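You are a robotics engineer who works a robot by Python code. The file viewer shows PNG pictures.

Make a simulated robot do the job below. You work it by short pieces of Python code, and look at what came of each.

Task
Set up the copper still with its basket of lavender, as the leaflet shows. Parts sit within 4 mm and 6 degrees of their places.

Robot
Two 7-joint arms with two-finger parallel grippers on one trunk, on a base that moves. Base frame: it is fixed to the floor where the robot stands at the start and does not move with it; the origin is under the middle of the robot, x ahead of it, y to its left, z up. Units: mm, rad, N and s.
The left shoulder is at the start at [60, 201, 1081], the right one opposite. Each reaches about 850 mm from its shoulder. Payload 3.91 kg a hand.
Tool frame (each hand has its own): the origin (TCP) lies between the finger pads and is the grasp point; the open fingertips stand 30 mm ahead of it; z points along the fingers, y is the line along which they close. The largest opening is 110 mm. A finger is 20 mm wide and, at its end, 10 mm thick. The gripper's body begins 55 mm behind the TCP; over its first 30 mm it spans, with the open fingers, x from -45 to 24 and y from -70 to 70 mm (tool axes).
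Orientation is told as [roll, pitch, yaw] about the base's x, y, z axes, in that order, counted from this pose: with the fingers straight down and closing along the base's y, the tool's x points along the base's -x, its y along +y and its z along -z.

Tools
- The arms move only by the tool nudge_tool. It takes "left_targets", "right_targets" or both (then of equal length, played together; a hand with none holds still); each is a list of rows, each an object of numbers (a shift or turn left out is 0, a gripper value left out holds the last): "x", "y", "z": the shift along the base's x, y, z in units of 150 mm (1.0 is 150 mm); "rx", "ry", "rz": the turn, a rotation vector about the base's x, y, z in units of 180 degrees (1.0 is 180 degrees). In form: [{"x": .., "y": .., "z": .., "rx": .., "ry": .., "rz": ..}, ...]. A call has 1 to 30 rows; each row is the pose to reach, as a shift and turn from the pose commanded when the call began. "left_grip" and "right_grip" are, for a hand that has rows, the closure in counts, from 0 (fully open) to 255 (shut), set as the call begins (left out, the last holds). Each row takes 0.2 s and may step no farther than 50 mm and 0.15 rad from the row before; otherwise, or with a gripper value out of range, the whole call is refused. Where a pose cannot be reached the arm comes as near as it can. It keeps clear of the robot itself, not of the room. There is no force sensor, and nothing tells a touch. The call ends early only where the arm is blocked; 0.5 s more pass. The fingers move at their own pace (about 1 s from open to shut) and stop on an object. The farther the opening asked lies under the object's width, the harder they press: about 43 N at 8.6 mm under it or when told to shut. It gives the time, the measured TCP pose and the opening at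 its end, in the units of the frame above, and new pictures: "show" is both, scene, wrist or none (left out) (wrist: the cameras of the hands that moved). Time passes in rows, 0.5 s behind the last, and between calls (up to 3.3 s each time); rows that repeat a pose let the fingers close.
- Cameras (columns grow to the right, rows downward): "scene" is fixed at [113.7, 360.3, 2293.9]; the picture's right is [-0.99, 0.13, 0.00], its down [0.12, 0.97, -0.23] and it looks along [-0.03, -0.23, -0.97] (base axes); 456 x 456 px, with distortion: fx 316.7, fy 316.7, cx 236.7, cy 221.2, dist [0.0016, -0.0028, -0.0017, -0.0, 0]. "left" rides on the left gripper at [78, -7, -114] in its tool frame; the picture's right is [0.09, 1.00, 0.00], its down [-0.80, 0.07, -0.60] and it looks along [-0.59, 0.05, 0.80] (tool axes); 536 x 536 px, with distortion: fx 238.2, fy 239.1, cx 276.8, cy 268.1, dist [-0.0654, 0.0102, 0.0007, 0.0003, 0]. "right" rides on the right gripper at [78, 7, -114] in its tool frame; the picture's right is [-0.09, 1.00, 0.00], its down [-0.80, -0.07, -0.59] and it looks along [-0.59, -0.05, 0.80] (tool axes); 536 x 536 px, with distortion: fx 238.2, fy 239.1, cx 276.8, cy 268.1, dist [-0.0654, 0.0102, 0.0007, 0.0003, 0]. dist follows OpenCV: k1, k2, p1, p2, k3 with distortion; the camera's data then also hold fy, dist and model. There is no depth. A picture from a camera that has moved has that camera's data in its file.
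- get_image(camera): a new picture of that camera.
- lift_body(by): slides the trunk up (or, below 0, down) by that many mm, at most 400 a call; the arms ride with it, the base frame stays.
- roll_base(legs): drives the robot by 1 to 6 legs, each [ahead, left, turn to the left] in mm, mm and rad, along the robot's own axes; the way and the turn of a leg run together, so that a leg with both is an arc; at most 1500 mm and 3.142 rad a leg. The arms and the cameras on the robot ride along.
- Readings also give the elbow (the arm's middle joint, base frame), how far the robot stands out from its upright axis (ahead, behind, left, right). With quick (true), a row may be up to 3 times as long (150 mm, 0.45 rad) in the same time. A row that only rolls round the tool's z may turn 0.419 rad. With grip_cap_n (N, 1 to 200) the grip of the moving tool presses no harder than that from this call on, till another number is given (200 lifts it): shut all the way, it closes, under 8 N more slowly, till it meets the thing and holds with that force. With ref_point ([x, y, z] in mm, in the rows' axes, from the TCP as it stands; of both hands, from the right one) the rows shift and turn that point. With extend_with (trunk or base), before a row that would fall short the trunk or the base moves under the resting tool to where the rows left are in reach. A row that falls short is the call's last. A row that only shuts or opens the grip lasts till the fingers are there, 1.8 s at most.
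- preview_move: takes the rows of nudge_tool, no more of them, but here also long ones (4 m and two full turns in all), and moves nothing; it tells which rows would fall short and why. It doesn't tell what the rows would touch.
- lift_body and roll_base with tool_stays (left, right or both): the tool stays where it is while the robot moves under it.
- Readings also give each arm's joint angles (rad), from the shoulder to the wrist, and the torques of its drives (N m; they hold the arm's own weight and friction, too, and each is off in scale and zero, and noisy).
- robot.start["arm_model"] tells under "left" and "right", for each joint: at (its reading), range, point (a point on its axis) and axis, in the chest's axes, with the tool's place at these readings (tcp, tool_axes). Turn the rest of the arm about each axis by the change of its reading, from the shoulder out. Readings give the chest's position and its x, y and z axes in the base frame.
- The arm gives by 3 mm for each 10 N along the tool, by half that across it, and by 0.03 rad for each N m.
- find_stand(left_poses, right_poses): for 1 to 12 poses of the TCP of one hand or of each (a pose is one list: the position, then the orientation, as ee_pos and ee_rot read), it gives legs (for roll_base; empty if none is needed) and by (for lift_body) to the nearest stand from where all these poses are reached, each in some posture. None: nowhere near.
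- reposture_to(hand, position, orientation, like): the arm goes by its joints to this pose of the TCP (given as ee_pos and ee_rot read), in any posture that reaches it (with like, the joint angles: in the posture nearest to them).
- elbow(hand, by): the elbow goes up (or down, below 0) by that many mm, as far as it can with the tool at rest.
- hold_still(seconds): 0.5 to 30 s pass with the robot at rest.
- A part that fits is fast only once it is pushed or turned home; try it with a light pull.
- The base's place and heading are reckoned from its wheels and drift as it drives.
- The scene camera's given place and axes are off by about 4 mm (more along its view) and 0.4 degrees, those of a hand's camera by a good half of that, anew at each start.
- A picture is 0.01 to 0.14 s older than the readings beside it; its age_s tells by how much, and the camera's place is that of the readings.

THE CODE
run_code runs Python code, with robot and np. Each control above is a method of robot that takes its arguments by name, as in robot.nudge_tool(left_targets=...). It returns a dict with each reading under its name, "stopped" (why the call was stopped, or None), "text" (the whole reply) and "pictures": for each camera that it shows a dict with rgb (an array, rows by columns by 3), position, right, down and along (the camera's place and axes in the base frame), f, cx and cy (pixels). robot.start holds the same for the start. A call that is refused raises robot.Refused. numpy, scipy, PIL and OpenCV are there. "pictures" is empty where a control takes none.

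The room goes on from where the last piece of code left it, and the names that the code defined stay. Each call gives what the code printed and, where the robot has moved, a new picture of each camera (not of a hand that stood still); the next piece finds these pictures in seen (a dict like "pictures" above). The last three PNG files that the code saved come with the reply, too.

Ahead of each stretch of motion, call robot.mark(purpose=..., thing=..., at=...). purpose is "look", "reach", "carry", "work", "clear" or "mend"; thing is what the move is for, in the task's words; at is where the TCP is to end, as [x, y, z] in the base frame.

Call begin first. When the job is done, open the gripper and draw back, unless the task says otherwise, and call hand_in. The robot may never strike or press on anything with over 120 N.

Request:
begin()

```text
The code runs in /workdir/runs/start0.
time: 0.0
left_ee_pos: [376.6, 15.6, 1115.1]
left_ee_rot: [0.0, 0.002, -0.001]
left_grip_width: 109.8
left_joint angles: [-0.677, 0.405, 0.007, 1.665, -0.281, 1.309, 0.791]
left_joint torques: [-2.75, -8.15, 1.86, -6.08, -0.01, 0.02, -0.07]
left_elbow: [164.5, 229.4, 1404.1]
right_ee_pos: [298.2, -232.0, 1140.4]
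right_ee_rot: [0.001, 0.002, -0.001]
right_grip_width: 109.9
right_joint angles: [-0.009, -0.18, 0.215, 1.981, -0.307, 1.421, 0.278]
right_joint torques: [-0.47, -2.74, 1.93, -6.24, 0.06, 0.16, 0.03]
right_elbow: [1.9, -315.3, 1396.0]
trunk travel left (down, up): [-525.0, 65.0]
robot x, y, heading: [2.8, 2.9, -0.002]
stands out: [430.0, 287.0, 298.0, 384.0]
chest position: [0.7, -0.7, 1080.9]
chest axes: [[1.0, 0.0, -0.0011], [0.0, 1.0, 0.0005], [0.0011, -0.0005, 1.0]]
at 0 s; pictures: scene, right, left
```

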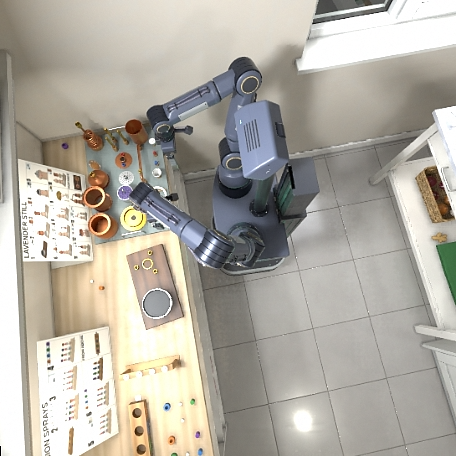

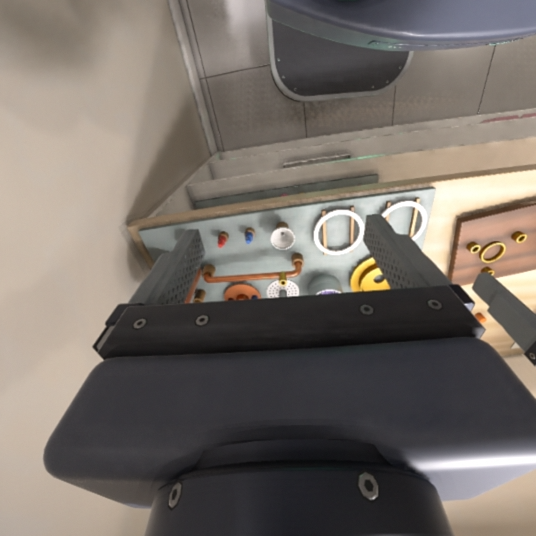

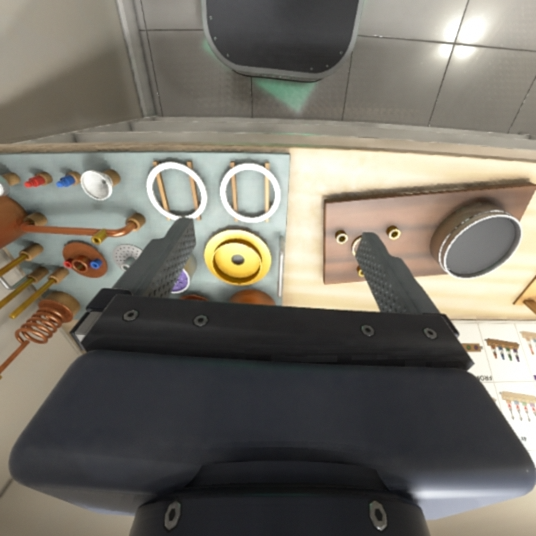

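```python
from PIL import Image
import cv2, os
print(robot.start.keys())
for k,v in robot.start['pictures'].items():
    print(k,{a:(b if a!='rgb' else b.shape) for a,b in v.items()})
print(robot.start['arm_model'])
print(os.getcwd(), os.listdir('.'))
im=robot.start['pictures']['scene']['rgb']
c=Image.fromarray(im).crop((0,100,200,280)).resize((1200,1080),Image.LANCZOS); c.save('a.png')
c=Image.fromarray(im).crop((10,150,110,270)).resize((1000,1200),Image.LANCZOS).rotate(-90,expand=True); c.save('b.png')
```

```text
dict_keys(['stopped', 'text', 'time', 'left_ee_pos', 'left_ee_rot', 'left_grip_width', 'left_joint angles', 'left_joint torques', 'left_elbow', 'right_ee_pos', 'right_ee_rot', 'right_grip_width', 'right_joint angles', 'right_joint torques', 'right_elbow', 'trunk travel left (down, up)', 'robot x, y, heading', 'stands out', 'chest position', 'chest axes', 'pictures', 'arm_model'])
scene {'position': array([ 113.7,  360.3, 2293.9]), 'right': array([-0.992 ,  0.1264,  0.    ]), 'down': array([ 0.1231,  0.9659, -0.2278]), 'along': array([-0.0288, -0.226 , -0.9737]), 'f': 316.7, 'cx': 236.7, 'cy': 221.2, 'fy': 316.7, 'dist': array([ 0.0016, -0.0028, -0.0017, -0.    ,  0.    ]), 'model': 'radial', 'age_s': 0.068, 'rgb': (456, 456, 3)}
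right {'position': array([ 220.3, -224.7, 1256.1]), 'right': array([ 0.0868,  0.9962, -0.0011]), 'down': array([ 0.8027, -0.0693,  0.5923]), 'along': array([ 0.59  , -0.0523, -0.8057]), 'f': 238.2, 'cx': 276.8, 'cy': 268.1, 'fy': 239.1, 'dist': array([-0.0654,  0.0102,  0.0007,  0.0003,  0.    ]), 'model': 'radial', 'age_s': 0.018, 'rgb': (536, 536, 3)}
left {'position': array([ 299.7,    8.2, 1229.1]), 'right': array([-0.0887,  0.996 ,  0.001 ]), 'down': array([0.8016, 0.0708, 0.5938]), 'along': array([ 0.5913,  0.0535, -0.8046]), 'f': 238.2, 'cx': 276.8, 'cy': 268.1, 'fy': 239.1, 'dist': array([-0.0654,  0.0102,  0.0007,  0.0003,  0.    ]), 'model': 'radial', 'age_s': 0.046, 'rgb': (536, 536, 3)}
{'left': {'at': [-0.67719, 0.40492, 0.00716, 1.66504, -0.2817, 1.30865, 0.79011], 'range': [[-2.25147, 2.25147], [-1.46608, 2.05949], [-2.56563, 2.56563], [0.03491, 2.6529], [-2.86234, 2.86234], [-2.00713, 2.00713], [-3.00197, 3.00197]], 'point': [[59.0, 146.7, -151.0], [58.9, 202.0, 0.2], [89.9, 210.5, 96.3], [162.3, 230.3, 320.7], [230.2, 161.8, 295.0], [374.5, 16.2, 240.2], [374.6, 16.2, 170.2]], 'axis': [[-0.001, 0.3434, 0.9392], [0.6268, 0.732, -0.267], [-0.306, -0.0838, -0.9484], [0.6319, 0.7272, -0.2682], [-0.6801, 0.6862, 0.258], [0.7104, 0.7039, 0.0005], [-0.0012, 0.0005, 1.0]], 'slides': [False, False, False, False, False, False, False], 'tcp': [374.7, 16.1, 35.2], 'tool_axes': [[-1.0, -0.0001, -0.0012], [-0.0001, 1.0, -0.0005], [0.0012, -0.0005, -1.0]]}, 'right': {'at': [-0.00925, -0.17907, 0.21433, 1.98095, -0.30683, 1.4214, 0.27768], 'range': [[-2.25147, 2.25147], [-1.46608, 2.05949], [-2.56563, 2.56563], [0.03491, 2.6529], [-2.86234, 2.86234], [-2.00713, 2.00713], [-3.00197, 3.00197]], 'point': [[59.0, -145.7, -150.8], [58.9, -200.9, 0.4], [40.7, -235.2, 94.1], [-1.7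, -315.3, 312.6], [93.3, -288.2, 297.9], [295.1, -230.7, 266.5], [295.2, -230.7, 196.5]], 'axis': [[0.001, 0.3424, -0.9396], [-0.0096, 0.9395, 0.3424], [-0.179, -0.3385, 0.9238], [-0.2186, 0.9292, 0.2981], [0.9511, 0.2712, -0.148], [-0.2743, 0.9616, -0.0006], [0.0011, -0.0004, -1.0]], 'slides': [False, False, False, False, False, False, False], 'tcp': [295.3, -230.7, 61.5], 'tool_axes': [[-1.0, -0.0001, -0.0011], [-0.0001, 1.0, -0.0004], [0.0011, -0.0004, -1.0]]}}
/workdir/runs/start0 ['now.json', '.link', '.new', '.mark', '.shown', 'printed.txt', 'pics']
at 0 s; pictures: a.png, b.png
```

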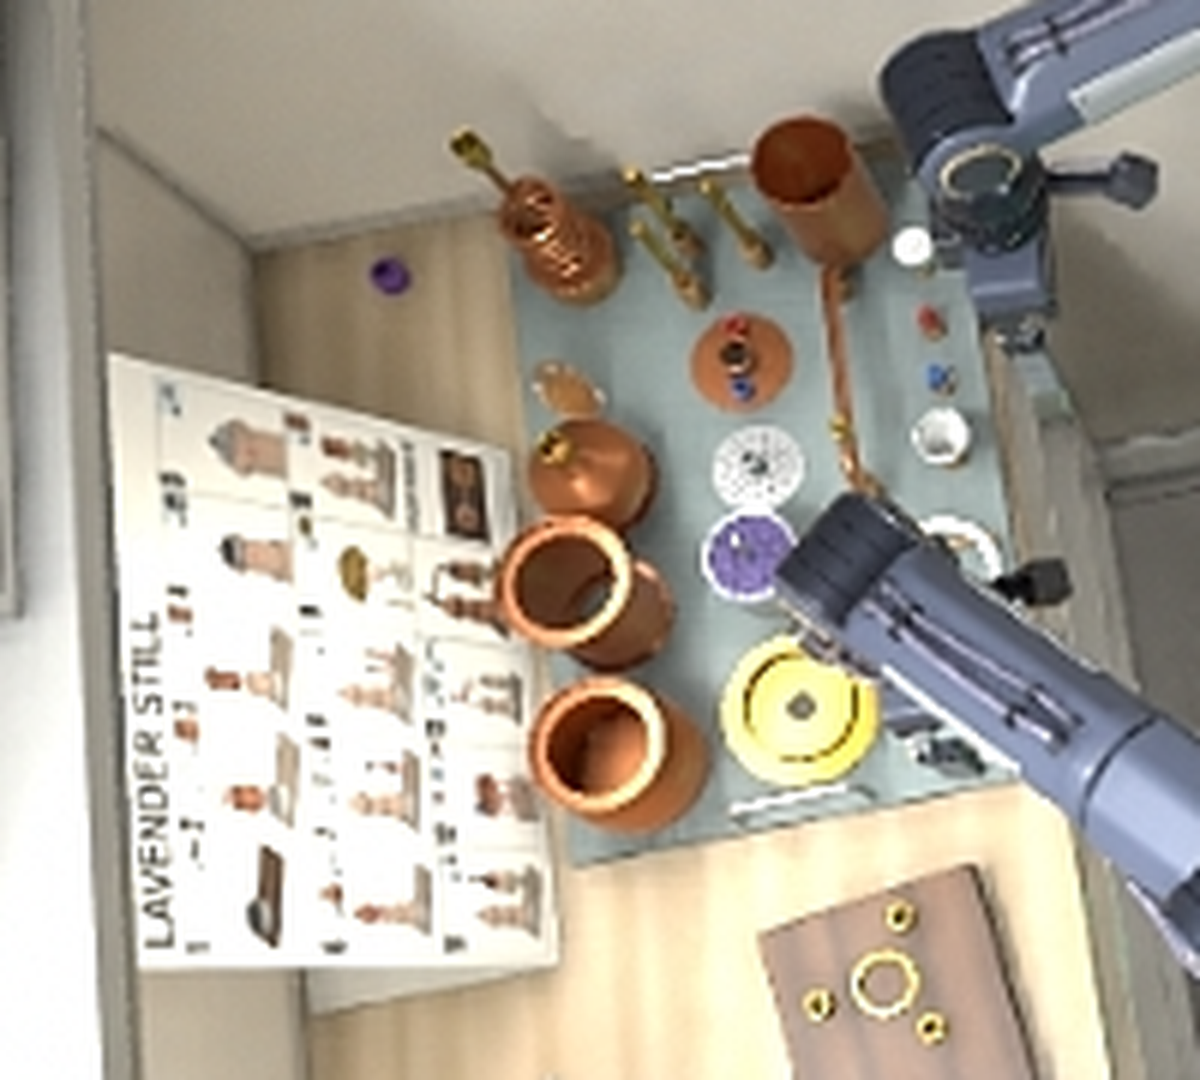

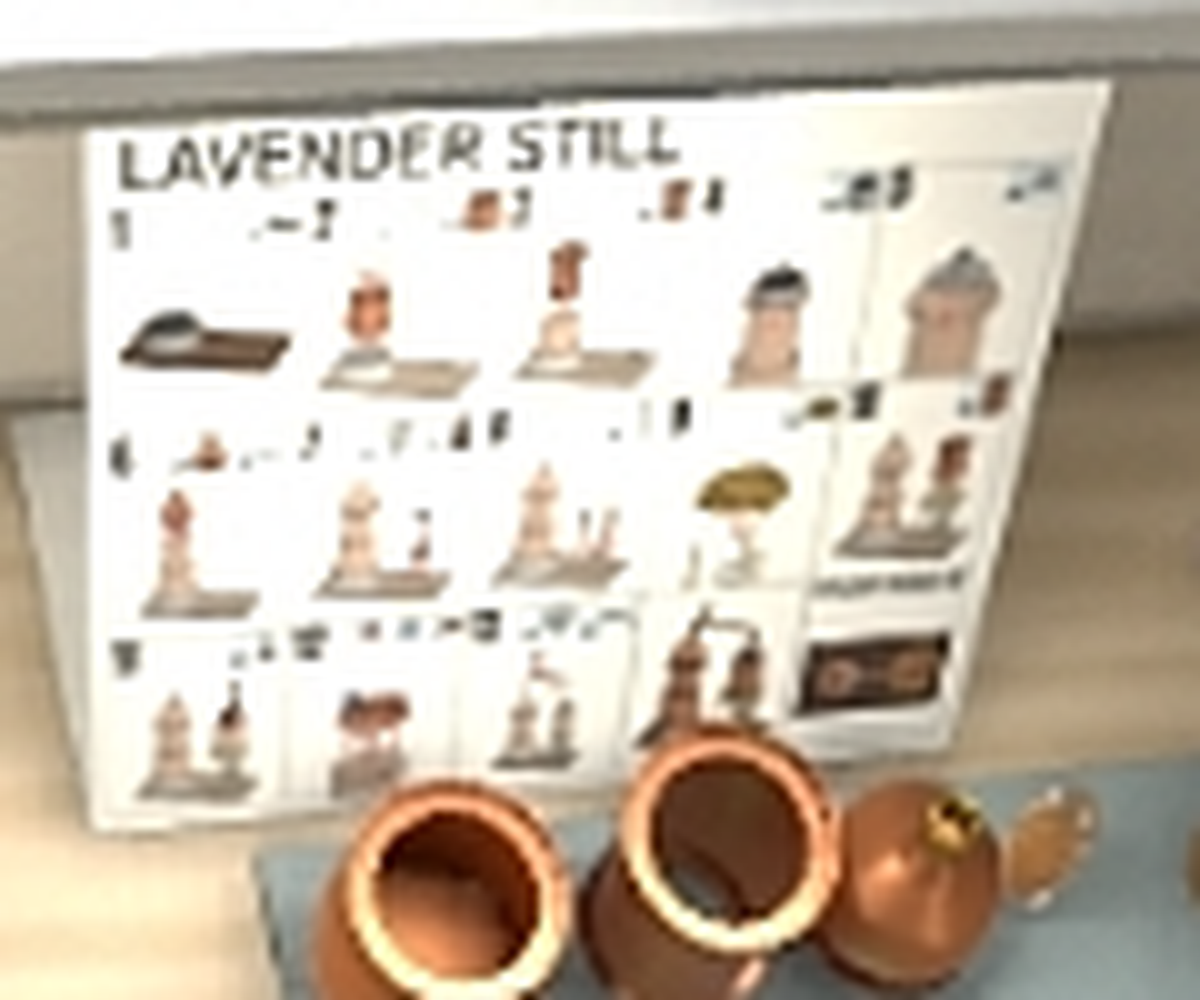

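```python
from scipy.spatial.transform import Rotation as Rot
from PIL import ImageDraw
np.set_printoptions(precision=1,suppress=True,linewidth=160)
def K(p): return np.array([[p['f'],0,p['cx']],[0,p.get('fy',p['f']),p['cy']],[0,0,1.]])
def CR(p):
    M=np.array([p['right'],p['down'],p['along']],float)
    u,s,vt=np.linalg.svd(M); return u@vt
def ray(p,uv):
    uv=np.array(uv,float).reshape(-1,1,2)
    n=cv2.undistortPointsIter(uv,K(p),np.array(p['dist'],float),None,None,(cv2.TERM_CRITERIA_COUNT|cv2.TERM_CRITERIA_EPS,100,1e-9)).reshape(-1,2)
    d=np.c_[n,np.ones(len(n))]@CR(p)
    return d/np.linalg.norm(d,axis=1)[:,None]
def onz(p,uv,z):
    d=ray(p,uv); o=np.array(p['position'],float)
    r=o+d*((z-o[2])/d[:,2])[:,None]
    return r[0] if len(r)==1 else r
def proj(p,X):
    X=np.array(X,float).reshape(-1,3)
    c=(X-p['position'])@CR(p).T
    x=c[:,0]/c[:,2]; y=c[:,1]/c[:,2]; k1,k2,p1,p2,k3=p['dist']
    r2=x*x+y*y; f=1+k1*r2+k2*r2**2+k3*r2**3
    xd=x*f+2*p1*x*y+p2*(r2+2*x*x); yd=y*f+p1*(r2+2*y*y)+2*p2*x*y
    r=np.c_[xd*p['f']+p['cx'],yd*p['fy']+p['cy']]
    return r[0] if len(r)==1 else r
def tri(obs):
    A=np.zeros((3,3));b=np.zeros(3)
    for p,uv in obs:
        d=ray(p,uv)[0];M=np.eye(3)-np.outer(d,d);A+=M;b+=M@p['position']
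    X=np.linalg.solve(A,b)
    return X,[np.round(proj(p,X)-uv,1).tolist() for p,uv in obs]
def zoom(p,box,name,s=None,grid=True,pts=None,step=None,gamma=1.0):
    x0,y0,x1,y1=box
    if s is None: s=max(1,int(1100/max(x1-x0,y1-y0)))
    a=p['rgb']
    if gamma!=1: a=(255*(a/255.)**gamma).astype(np.uint8)
    im=Image.fromarray(a).crop(box).resize(((x1-x0)*s,(y1-y0)*s),Image.BICUBIC)
    d=ImageDraw.Draw(im)
    if grid:
        st=step or (10 if s>=6 else 20 if s>=3 else 50)
        for x in range((x0//st+1)*st,x1,st):
            X=(x-x0+.5)*s; d.line([X,0,X,8],fill=(255,0,0)); d.text((X+2,8),str(x),fill=(255,0,0))
            for y in range((y0//st+1)*st,y1,st):
                Y=(y-y0+.5)*s; d.line([X-2,Y,X+2,Y],fill=(0,255,0)); d.line([X,Y-2,X,Y+2],fill=(0,255,0))
        for y in range((y0//st+1)*st,y1,st):
            Y=(y-y0+.5)*s; d.line([0,Y,8,Y],fill=(255,0,0)); d.text((10,Y-5),str(y),fill=(255,0,0))
    if pts is not None:
        for u,v in np.array(pts).reshape(-1,2):
            X=(u-x0+.5)*s;Y=(v-y0+.5)*s; d.ellipse([X-1.2,Y-1.2,X+1.2,Y+1.2],fill=(0,255,255))
    im.save(name)
P0=robot.start['pictures']
zoom(P0['left'],(0,130,300,390),'a.png')
zoom(P0['right'],(120,170,536,330),'b.png',s=3)
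zoom(P0['left'],(280,150,536,450),'c.png')
```

```text
at 0 s; pictures: a.png, b.png, c.png
```

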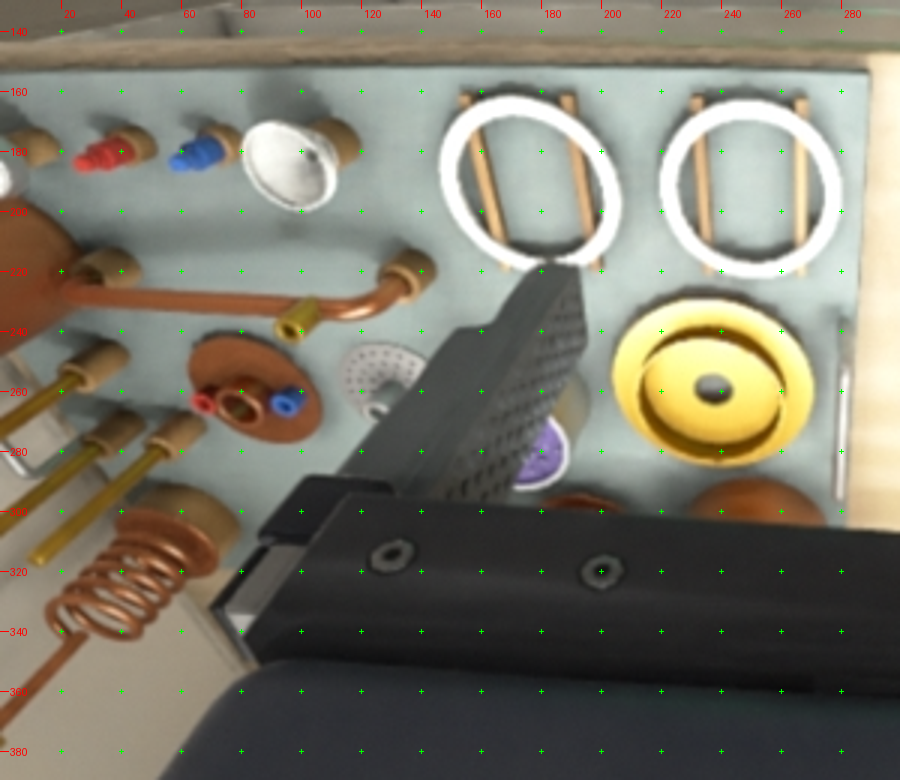

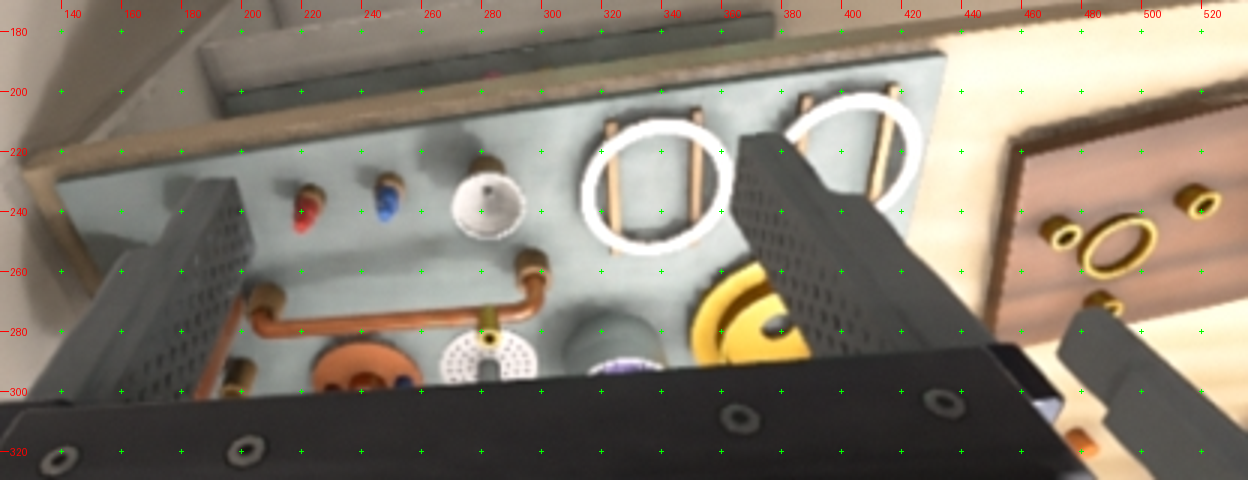

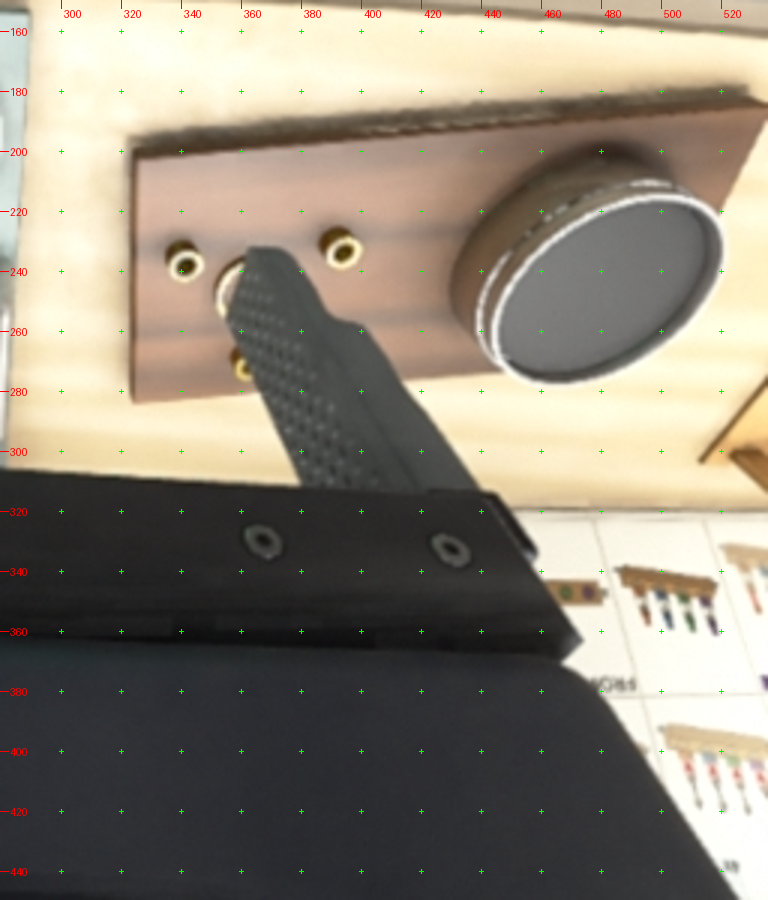

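```python
L,R,S=P0['left'],P0['right'],P0['scene']
print('tray corner',tri([(L,(289,153)),(R,(434.5,187))]))
print('board corner',tri([(L,(325,202)),(R,(460.5,221.5))]))
print('sock1',tri([(L,(341.5,238)),(R,(475,248)),(S,(900/6-.5,100+914/6-.5))]))
print('sock2',tri([(L,(394,233)),(R,(520.5,237.5)),(S,(931/6-.5,100+1026/6-.5))]))
print('funnel',tri([(L,(96,185)),(R,(282,238.5)),(S,(941/6-.5,100+436/6-.5))]))
print('brass plate',tri([(L,(237,259)),(S,(801/6-.5,100+706/6-.5))]))
print('thermo well',tri([(L,(96.5,239)),(R,(282.5,282)),(S,(840/6-.5,100+428/6-.5))]))
zoom(S,(0,100,200,456),'a.png',s=4)
```

```text
tray corner (array([364.9,  32.3, 858. ]), [[0.2, -0.5], [-0.2, 0.4]])
board corner (array([430.8,  97.5, 863.9]), [[0.1, -0.3], [-0.1, 0.3]])
sock1 (array([475.2, 126.3, 891.8]), [[-1.5, -1.8], [1.0, 1.2], [-0.1, 0.3]])
sock2 (array([459.3, 210.6, 889.4]), [[-1.4, -1.8], [1.4, 0.8], [-0.3, 0.2]])
funnel (array([ 414.9, -235.3,  909. ]), [[-3.0, -0.6], [-1.1, 0.2], [-0.0, 1.1]])
brass plate (array([539.2, -42.2, 886.9]), [[-1.4, 0.6], [0.3, 0.5]])
thermo well (array([ 484.3, -239.7,  937.9]), [[-2.4, -0.4], [-0.9, 0.3], [-0.0, 1.0]])
at 0 s; pictures: a.png
```

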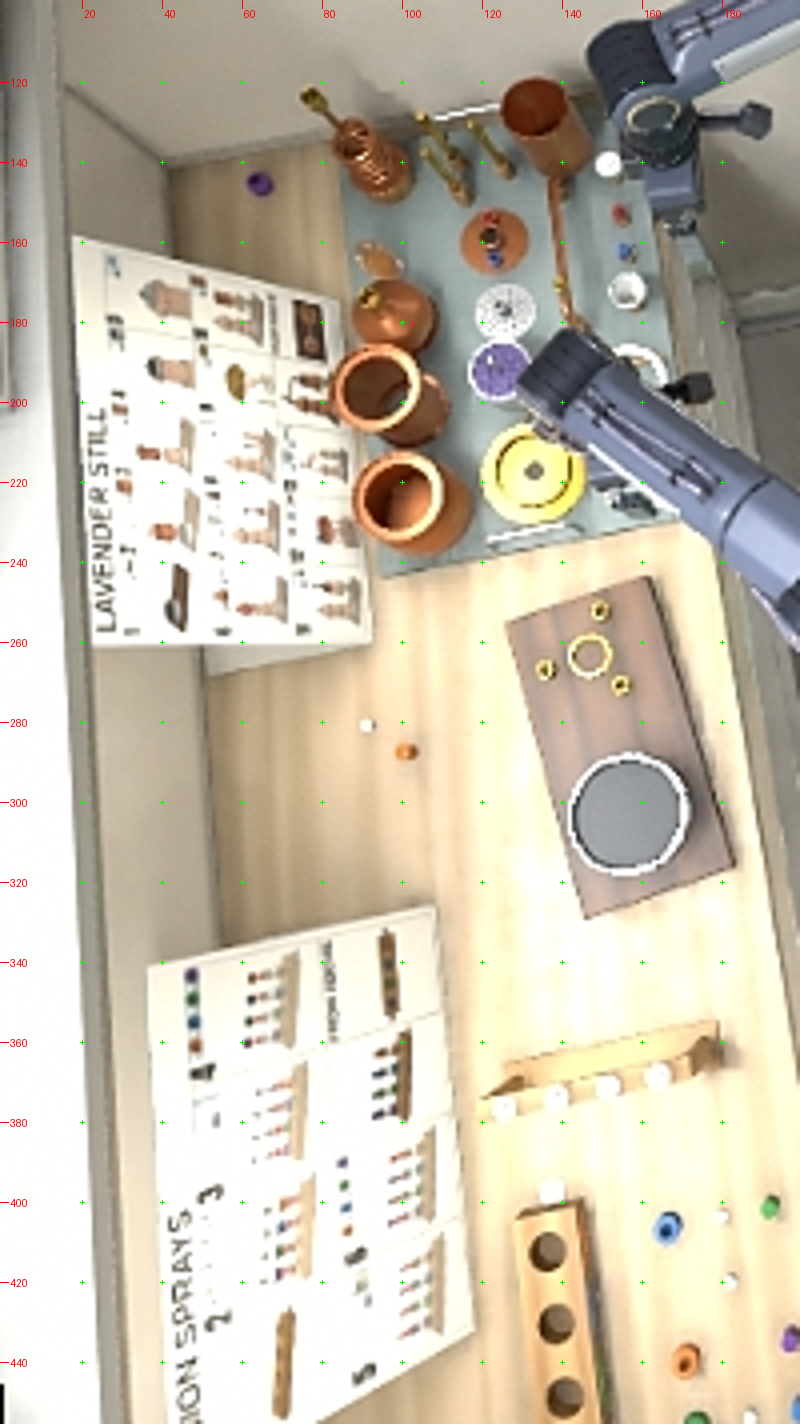

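```python
for n,uv,z in [('leaf BL',(92,260),855),('leaf BR',(84,174),855),('leaf back L',(51,268),855),('wall corner',(42,141),855),('wall',(54,330),855),('tray BL',(95,244),858),('tray BR',(84,137),858),('board',(126,255),870),('board',(162,243.5),870),('board',(183,316),870),('board',(146,329),870),('hot',(156.5,303),910),('front edge',(178,232),855)]:
    print(n,onz(S,uv,z))
for z in (1100,1150,1200): print(z,onz(S,(23,260),z),onz(S,(17,158),z))
for z in (1300,1400,1500,1600,1700): print('shelf',z,onz(S,(20,260),z),onz(S,(13,70),z),onz(S,(10,260),z))
zoom(S,(0,0,456,456),'a.png',s=3)
```

```text
leaf BL [745.2 123.2 855. ]
leaf BR [ 773.3 -298.5  855. ]
leaf back L [929.6 136.4 855. ]
wall corner [ 976.5 -499.1  855. ]
wall [915.7 406.7 855. ]
tray BL [728.5  51.9 858. ]
tray BR [ 768.2 -493.2  858. ]
board [586.2 122.3 870. ]
board [421.4  90.3 870. ]
board [354.8 417.9 870. ]
board [516.7 451.3 870. ]
hot [454.7 349.4 910. ]
front edge [347.2  43.  855. ]
1100 [ 895.4  131.3 1100. ] [ 929.5 -289.5 1100. ]
1150 [ 862.7  140.9 1150. ] [ 895.3 -262.3 1150. ]
1200 [ 829.9  150.5 1200. ] [ 861.1 -235.1 1200. ]
shelf 1300 [ 773.8  168.5 1300. ] [ 817.1 -529.3 1300. ] [ 804.9  164.6 1300. ]
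shelf 1400 [ 707.4  187.8 1400. ] [ 746.3 -439.8 1400. ] [ 735.4  184.3 1400. ]
shelf 1500 [ 641.   207.1 1500. ] [ 675.6 -350.3 1500. ] [ 665.8  204.  1500. ]
shelf 1600 [ 574.6  226.4 1600. ] [ 604.8 -260.7 1600. ] [ 596.3  223.7 1600. ]
shelf 1700 [ 508.1  245.7 1700. ] [ 534.  -171.2 1700. ] [ 526.7  243.4 1700. ]
at 0 s; pictures: a.png
```

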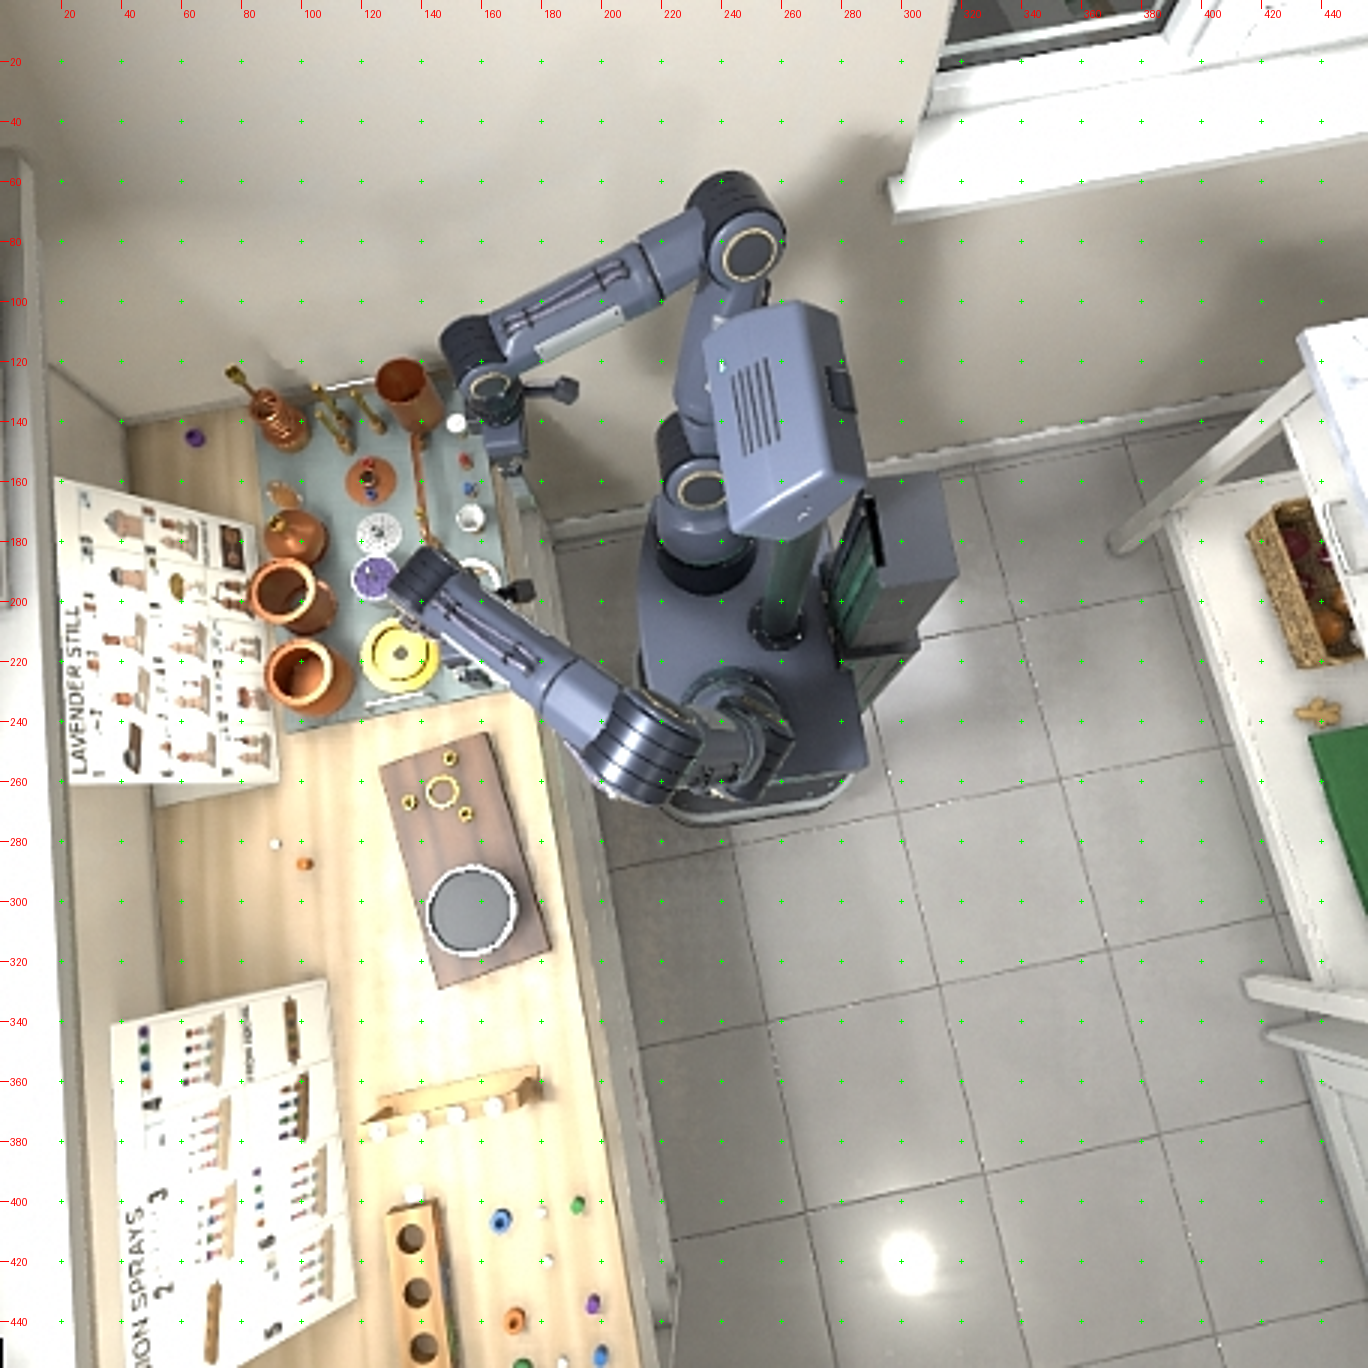

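```python
R0=np.diag([-1.,1,-1])
def Rm(rpy): return Rot.from_euler('xyz',rpy).as_matrix()@R0
def Rd(r=0,p=0,y=0): return Rm(np.radians([r,p,y]))
def rpy(M): return Rot.from_matrix(M@R0).as_euler('xyz')
last=dict(robot.start)
cmd={h:[np.array(last[h+'_ee_pos'],float),Rm(last[h+'_ee_rot'])] for h in('left','right')}
PIC={}
def sync(h=None):
    for k in ([h] if h else ('left','right')):
        cmd[k]=[np.array(last[k+'_ee_pos'],float),Rm(last[k+'_ee_rot'])]
def upd(r):
    global last
    last=r; return r
def plan(h,wps,v=40,w=0.12,blend=25,ease=True,start=None):
    """wps: list of (pos,R or None). returns list of (pos,R) rows on a corner-rounded path"""
    p0,Ra=start or cmd[h]
    P=[np.array(p0,float)];Q=[Ra]
    for wp in wps:
        P.append(np.array(wp[0],float));Q.append(wp[1] if wp[1] is not None else Q[-1])
    dense=[];ts=[];t=0
    for i in range(len(P)-1):
        rv=Rot.from_matrix(Q[i+1]@Q[i].T).as_rotvec()
        vi=wps[i][2] if len(wps[i])>2 else v
        T=max(np.linalg.norm(P[i+1]-P[i])/vi,np.linalg.norm(rv)/w,1e-3)
        for s in np.linspace(0,1,60)[(1 if i else 0):]:
            dense.append((P[i]+(P[i+1]-P[i])*s,Rot.from_rotvec(rv*s).as_matrix()@Q[i]));ts.append(t+T*s)
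        t+=T
    ts=np.array(ts);DP=np.array([d[0] for d in dense])
    from scipy.spatial.transform import Slerp
    sl=Slerp(ts,Rot.from_matrix(np.array([d[1] for d in dense])))
    hw=0.7 if ease else 0.0
    n=max(1,int(np.ceil(t+2*hw-1e-6)))
    out=[]
    for k in range(1,n+1):
        tc=-hw+(t+2*hw)*k/n
        tt=np.clip(tc+np.linspace(-hw,hw,15),0,t)
        out.append((np.array([np.interp(tt,ts,DP[:,j]).mean() for j in range(3)]),sl(tt).mean().as_matrix()))
    out[-1]=(P[-1],Q[-1])
    return out
def torows(h,path):
    p0,Ra=cmd[h];rows=[]
    for p,M in path:
        d=(p-p0)/150;rv=Rot.from_matrix(M@Ra.T).as_rotvec()/np.pi
        rows.append(dict(x=float(d[0]),y=float(d[1]),z=float(d[2]),rx=float(rv[0]),ry=float(rv[1]),rz=float(rv[2])))
    return rows
def st(h):
    print(h,'pos',np.array(last[h+'_ee_pos']),'rpy°',np.degrees(last[h+'_ee_rot']),'w',last[h+'_grip_width'],'err',np.array(last[h+'_ee_pos'])-cmd[h][0],'| q',np.round(last[h+'_joint angles'],2).tolist(),'elbow',last[h+'_elbow'],'chest',last['chest position'],'stopped',last['stopped'],'t',last['time'])
def play(h,path,grip=None,show=None,**kw):
    for i in range(0,len(path),30):
        part=path[i:i+30]
        a={h+'_targets':torows(h,part)}
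        if grip is not None: a[h+'_grip']=int(grip)
        if show and i+30>=len(path): a['show']=show
        r=upd(robot.nudge_tool(**a,**kw))
        cmd[h]=[part[-1][0].copy(),part[-1][1].copy()]
        if r['stopped']:
            print('STOPPED',r['text']); sync(h); break
    st(h); return r
def go(h,wps,grip=None,show=None,v=40,w=0.12,hold=0,ease=True,**kw):
    path=plan(h,wps,v=v,w=w,ease=ease); path+= [path[-1]]*hold
    return play(h,path,grip,show,**kw)
def prev(h,wps):
    path=[];M=cmd[h][1]
    for wp in wps:
        M=wp[1] if wp[1] is not None else M
        path.append((np.array(wp[0],float),M))
    r=robot.preview_move(**{h+'_targets':torows(h,path)})
    print(r['text'][:900]); return r
def cnt(wd): return int(round(np.clip(255*(1-wd/110),0,255)))
def pic(c,name=None):
    p=robot.get_image(camera=c)['pictures'][c]
    if name: PIC[name]=p
    return p
r=prev('left',[([700,-50,1150],Rd(0,-45,-10))])
r=prev('left',[([760,-50,1130],Rd(0,-48,-10))])
r=prev('right',[([760,-100,1130],Rd(0,-48,4))])
```

```text
every row is in reach
every row is in reach
every row is in reach
at 0 s; pictures: scene
```

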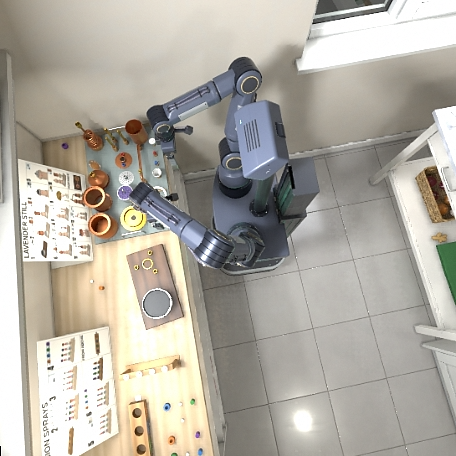

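```python
robot.mark(purpose='look',thing='leaflet',at=[745,-50,1135])
r=go('left',[([745,-50,1135],Rd(0,-48,-4))])
p=pic('left','leaf1')
Image.fromarray(p['rgb']).rotate(180).crop((0,200,536,536)).resize((1608,1008),Image.LANCZOS).save('a.png')
```

```text
left pos [ 746.2  -49.9 1136.5] rpy° [ -0.2 -48.1  -3.7] w 109.8 err [1.2 0.1 1.5] | q [-0.55, 1.09, -0.13, 0.66, -0.63, 0.81, 0.61] elbow [316.1, 108.7, 1279.6] chest [2.1, -1.2, 1081.4] stopped None t 3.4
at 3 s; pictures: scene, left, a.png
```

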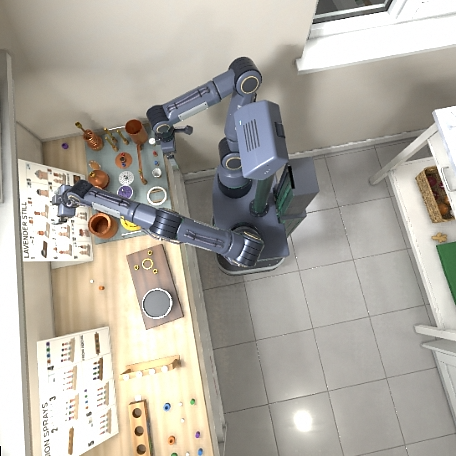

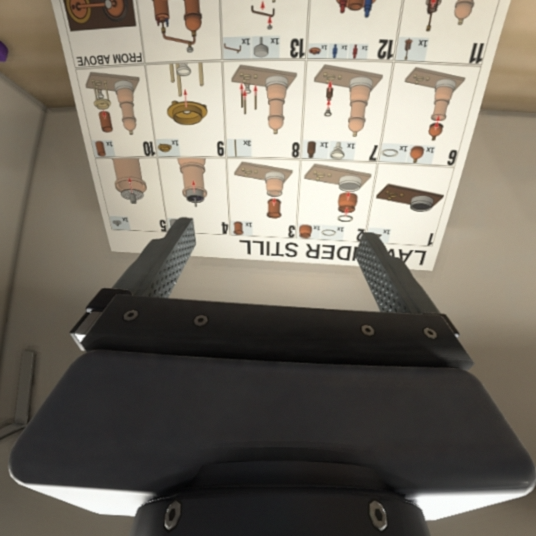

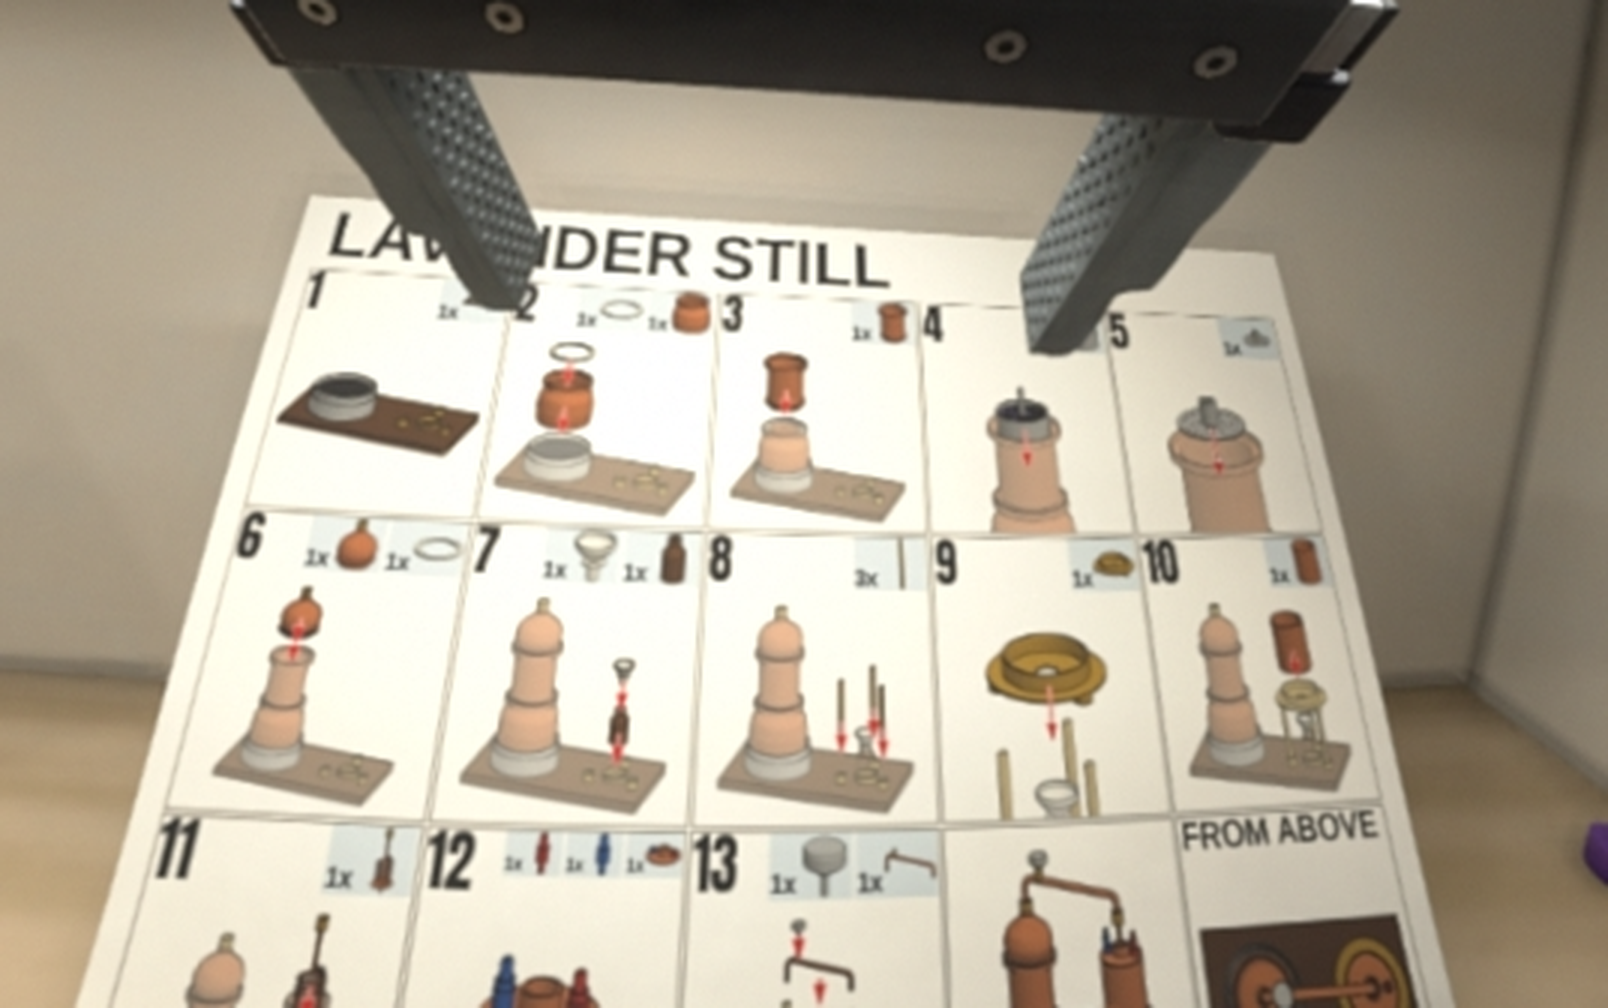

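```python
def avgpic(c,name=None,n=4):
    ps=[pic(c) for i in range(n)]
    p=dict(ps[-1]); p['rgb']=np.mean([q['rgb'].astype(float) for q in ps],0).round().astype(np.uint8)
    if name: PIC[name]=p
    return p
p=avgpic('left','leaf1')
im=Image.fromarray(p['rgb']).rotate(180)
im.crop((80,285,310,380)).resize((1610,665),Image.LANCZOS).save('a.png')
im.crop((235,290,450,385)).resize((1505,665),Image.LANCZOS).save('b.png')
im.crop((50,365,470,480)).resize((1680,460),Image.LANCZOS).save('c.png')
PIC['scene1']=avgpic('scene')
print(last['time'])
```

```text
3.4
at 3 s; pictures: a.png, b.png, c.png
```

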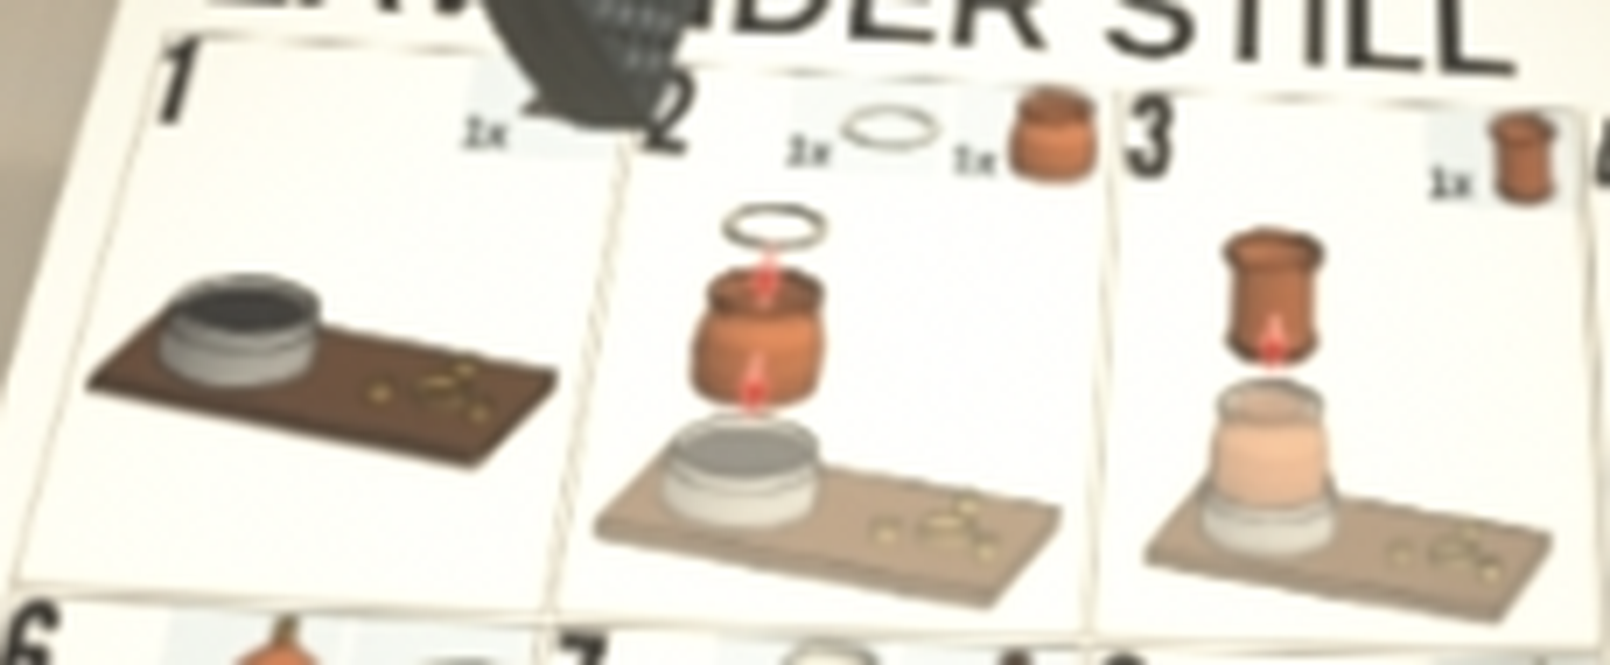

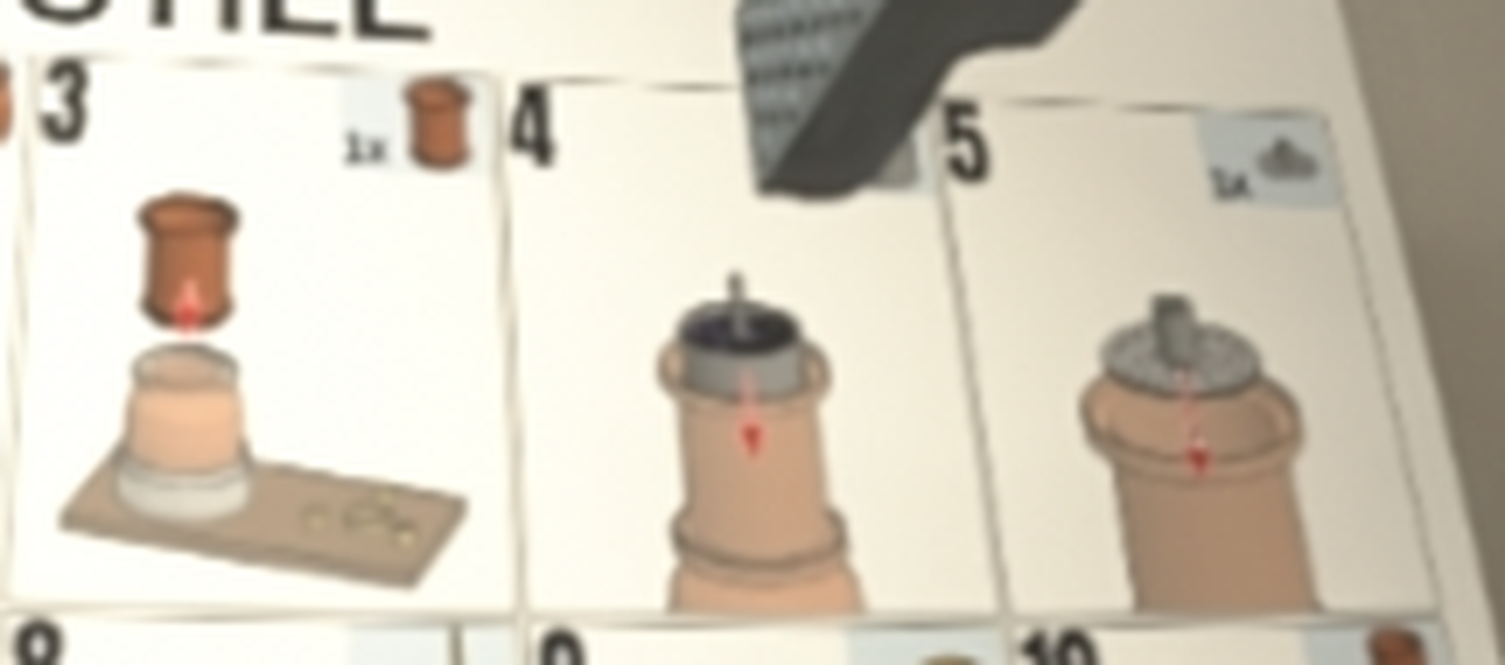

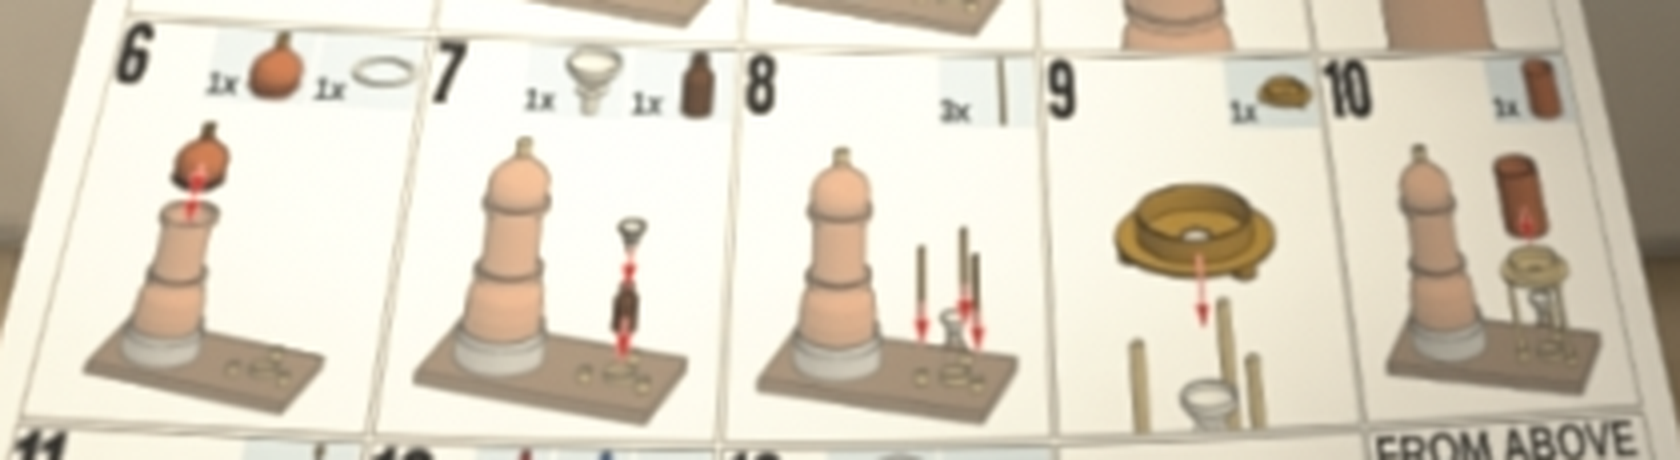

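```python
for z in (0,100,200,300): print(z,'base front',onz(L,(280,80),z),onz(R,(330,100),z), 'corner',onz(L,(215,55),z),onz(L,(350,55),z))
print('bench edge',onz(L,(100,146),850),onz(L,(289,147),850),onz(L,(500,157),850),onz(R,(127,225),850))
print('floor/plinth',onz(L,(280,118),0),onz(R,(320,135),0),'wall',onz(R,(218,152),0),onz(R,(195,50),0))
S1=PIC['scene1']
print('wall floor',onz(S1,(185,183),0),onz(S1,(400,144),0))
zoom(S1,(70,110,180,250),'a.png',s=9)
zoom(L,(150,0,420,170),'b.png',s=4)
zoom(R,(150,0,536,230),'c.png',s=3)
```

```text
0 base front [235.5  16.9   0. ] [245.2   7.4   0. ] corner [ 172.8 -250.3    0. ] [124.1 287.8   0. ]
100 base front [240.7  16.2 100. ] [243.2 -11.  100. ] corner [ 183.2 -229.3  100. ] [138.4 265.  100. ]
200 base front [245.9  15.5 200. ] [241.2 -29.5 200. ] corner [ 193.5 -208.2  200. ] [152.7 242.3 200. ]
300 base front [251.2  14.8 300. ] [239.2 -48.  300. ] corner [ 203.8 -187.2  300. ] [167.  219.5 300. ]
bench edge [ 376.7 -249.4  850. ] [358.9  31.7 850. ] [335.1 358.9 850. ] [ 391.  -528.4  850. ]
floor/plinth [375.3  30.4   0. ] [383.5 -35.8   0. ] wall [ 414.8 -532.1    0. ] [  18.8 -542.5    0. ]
wall floor [ 400.3 -519.7    0. ] [-1309.2  -627.7     0. ]
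at 3 s; pictures: a.png, b.png, c.png
```

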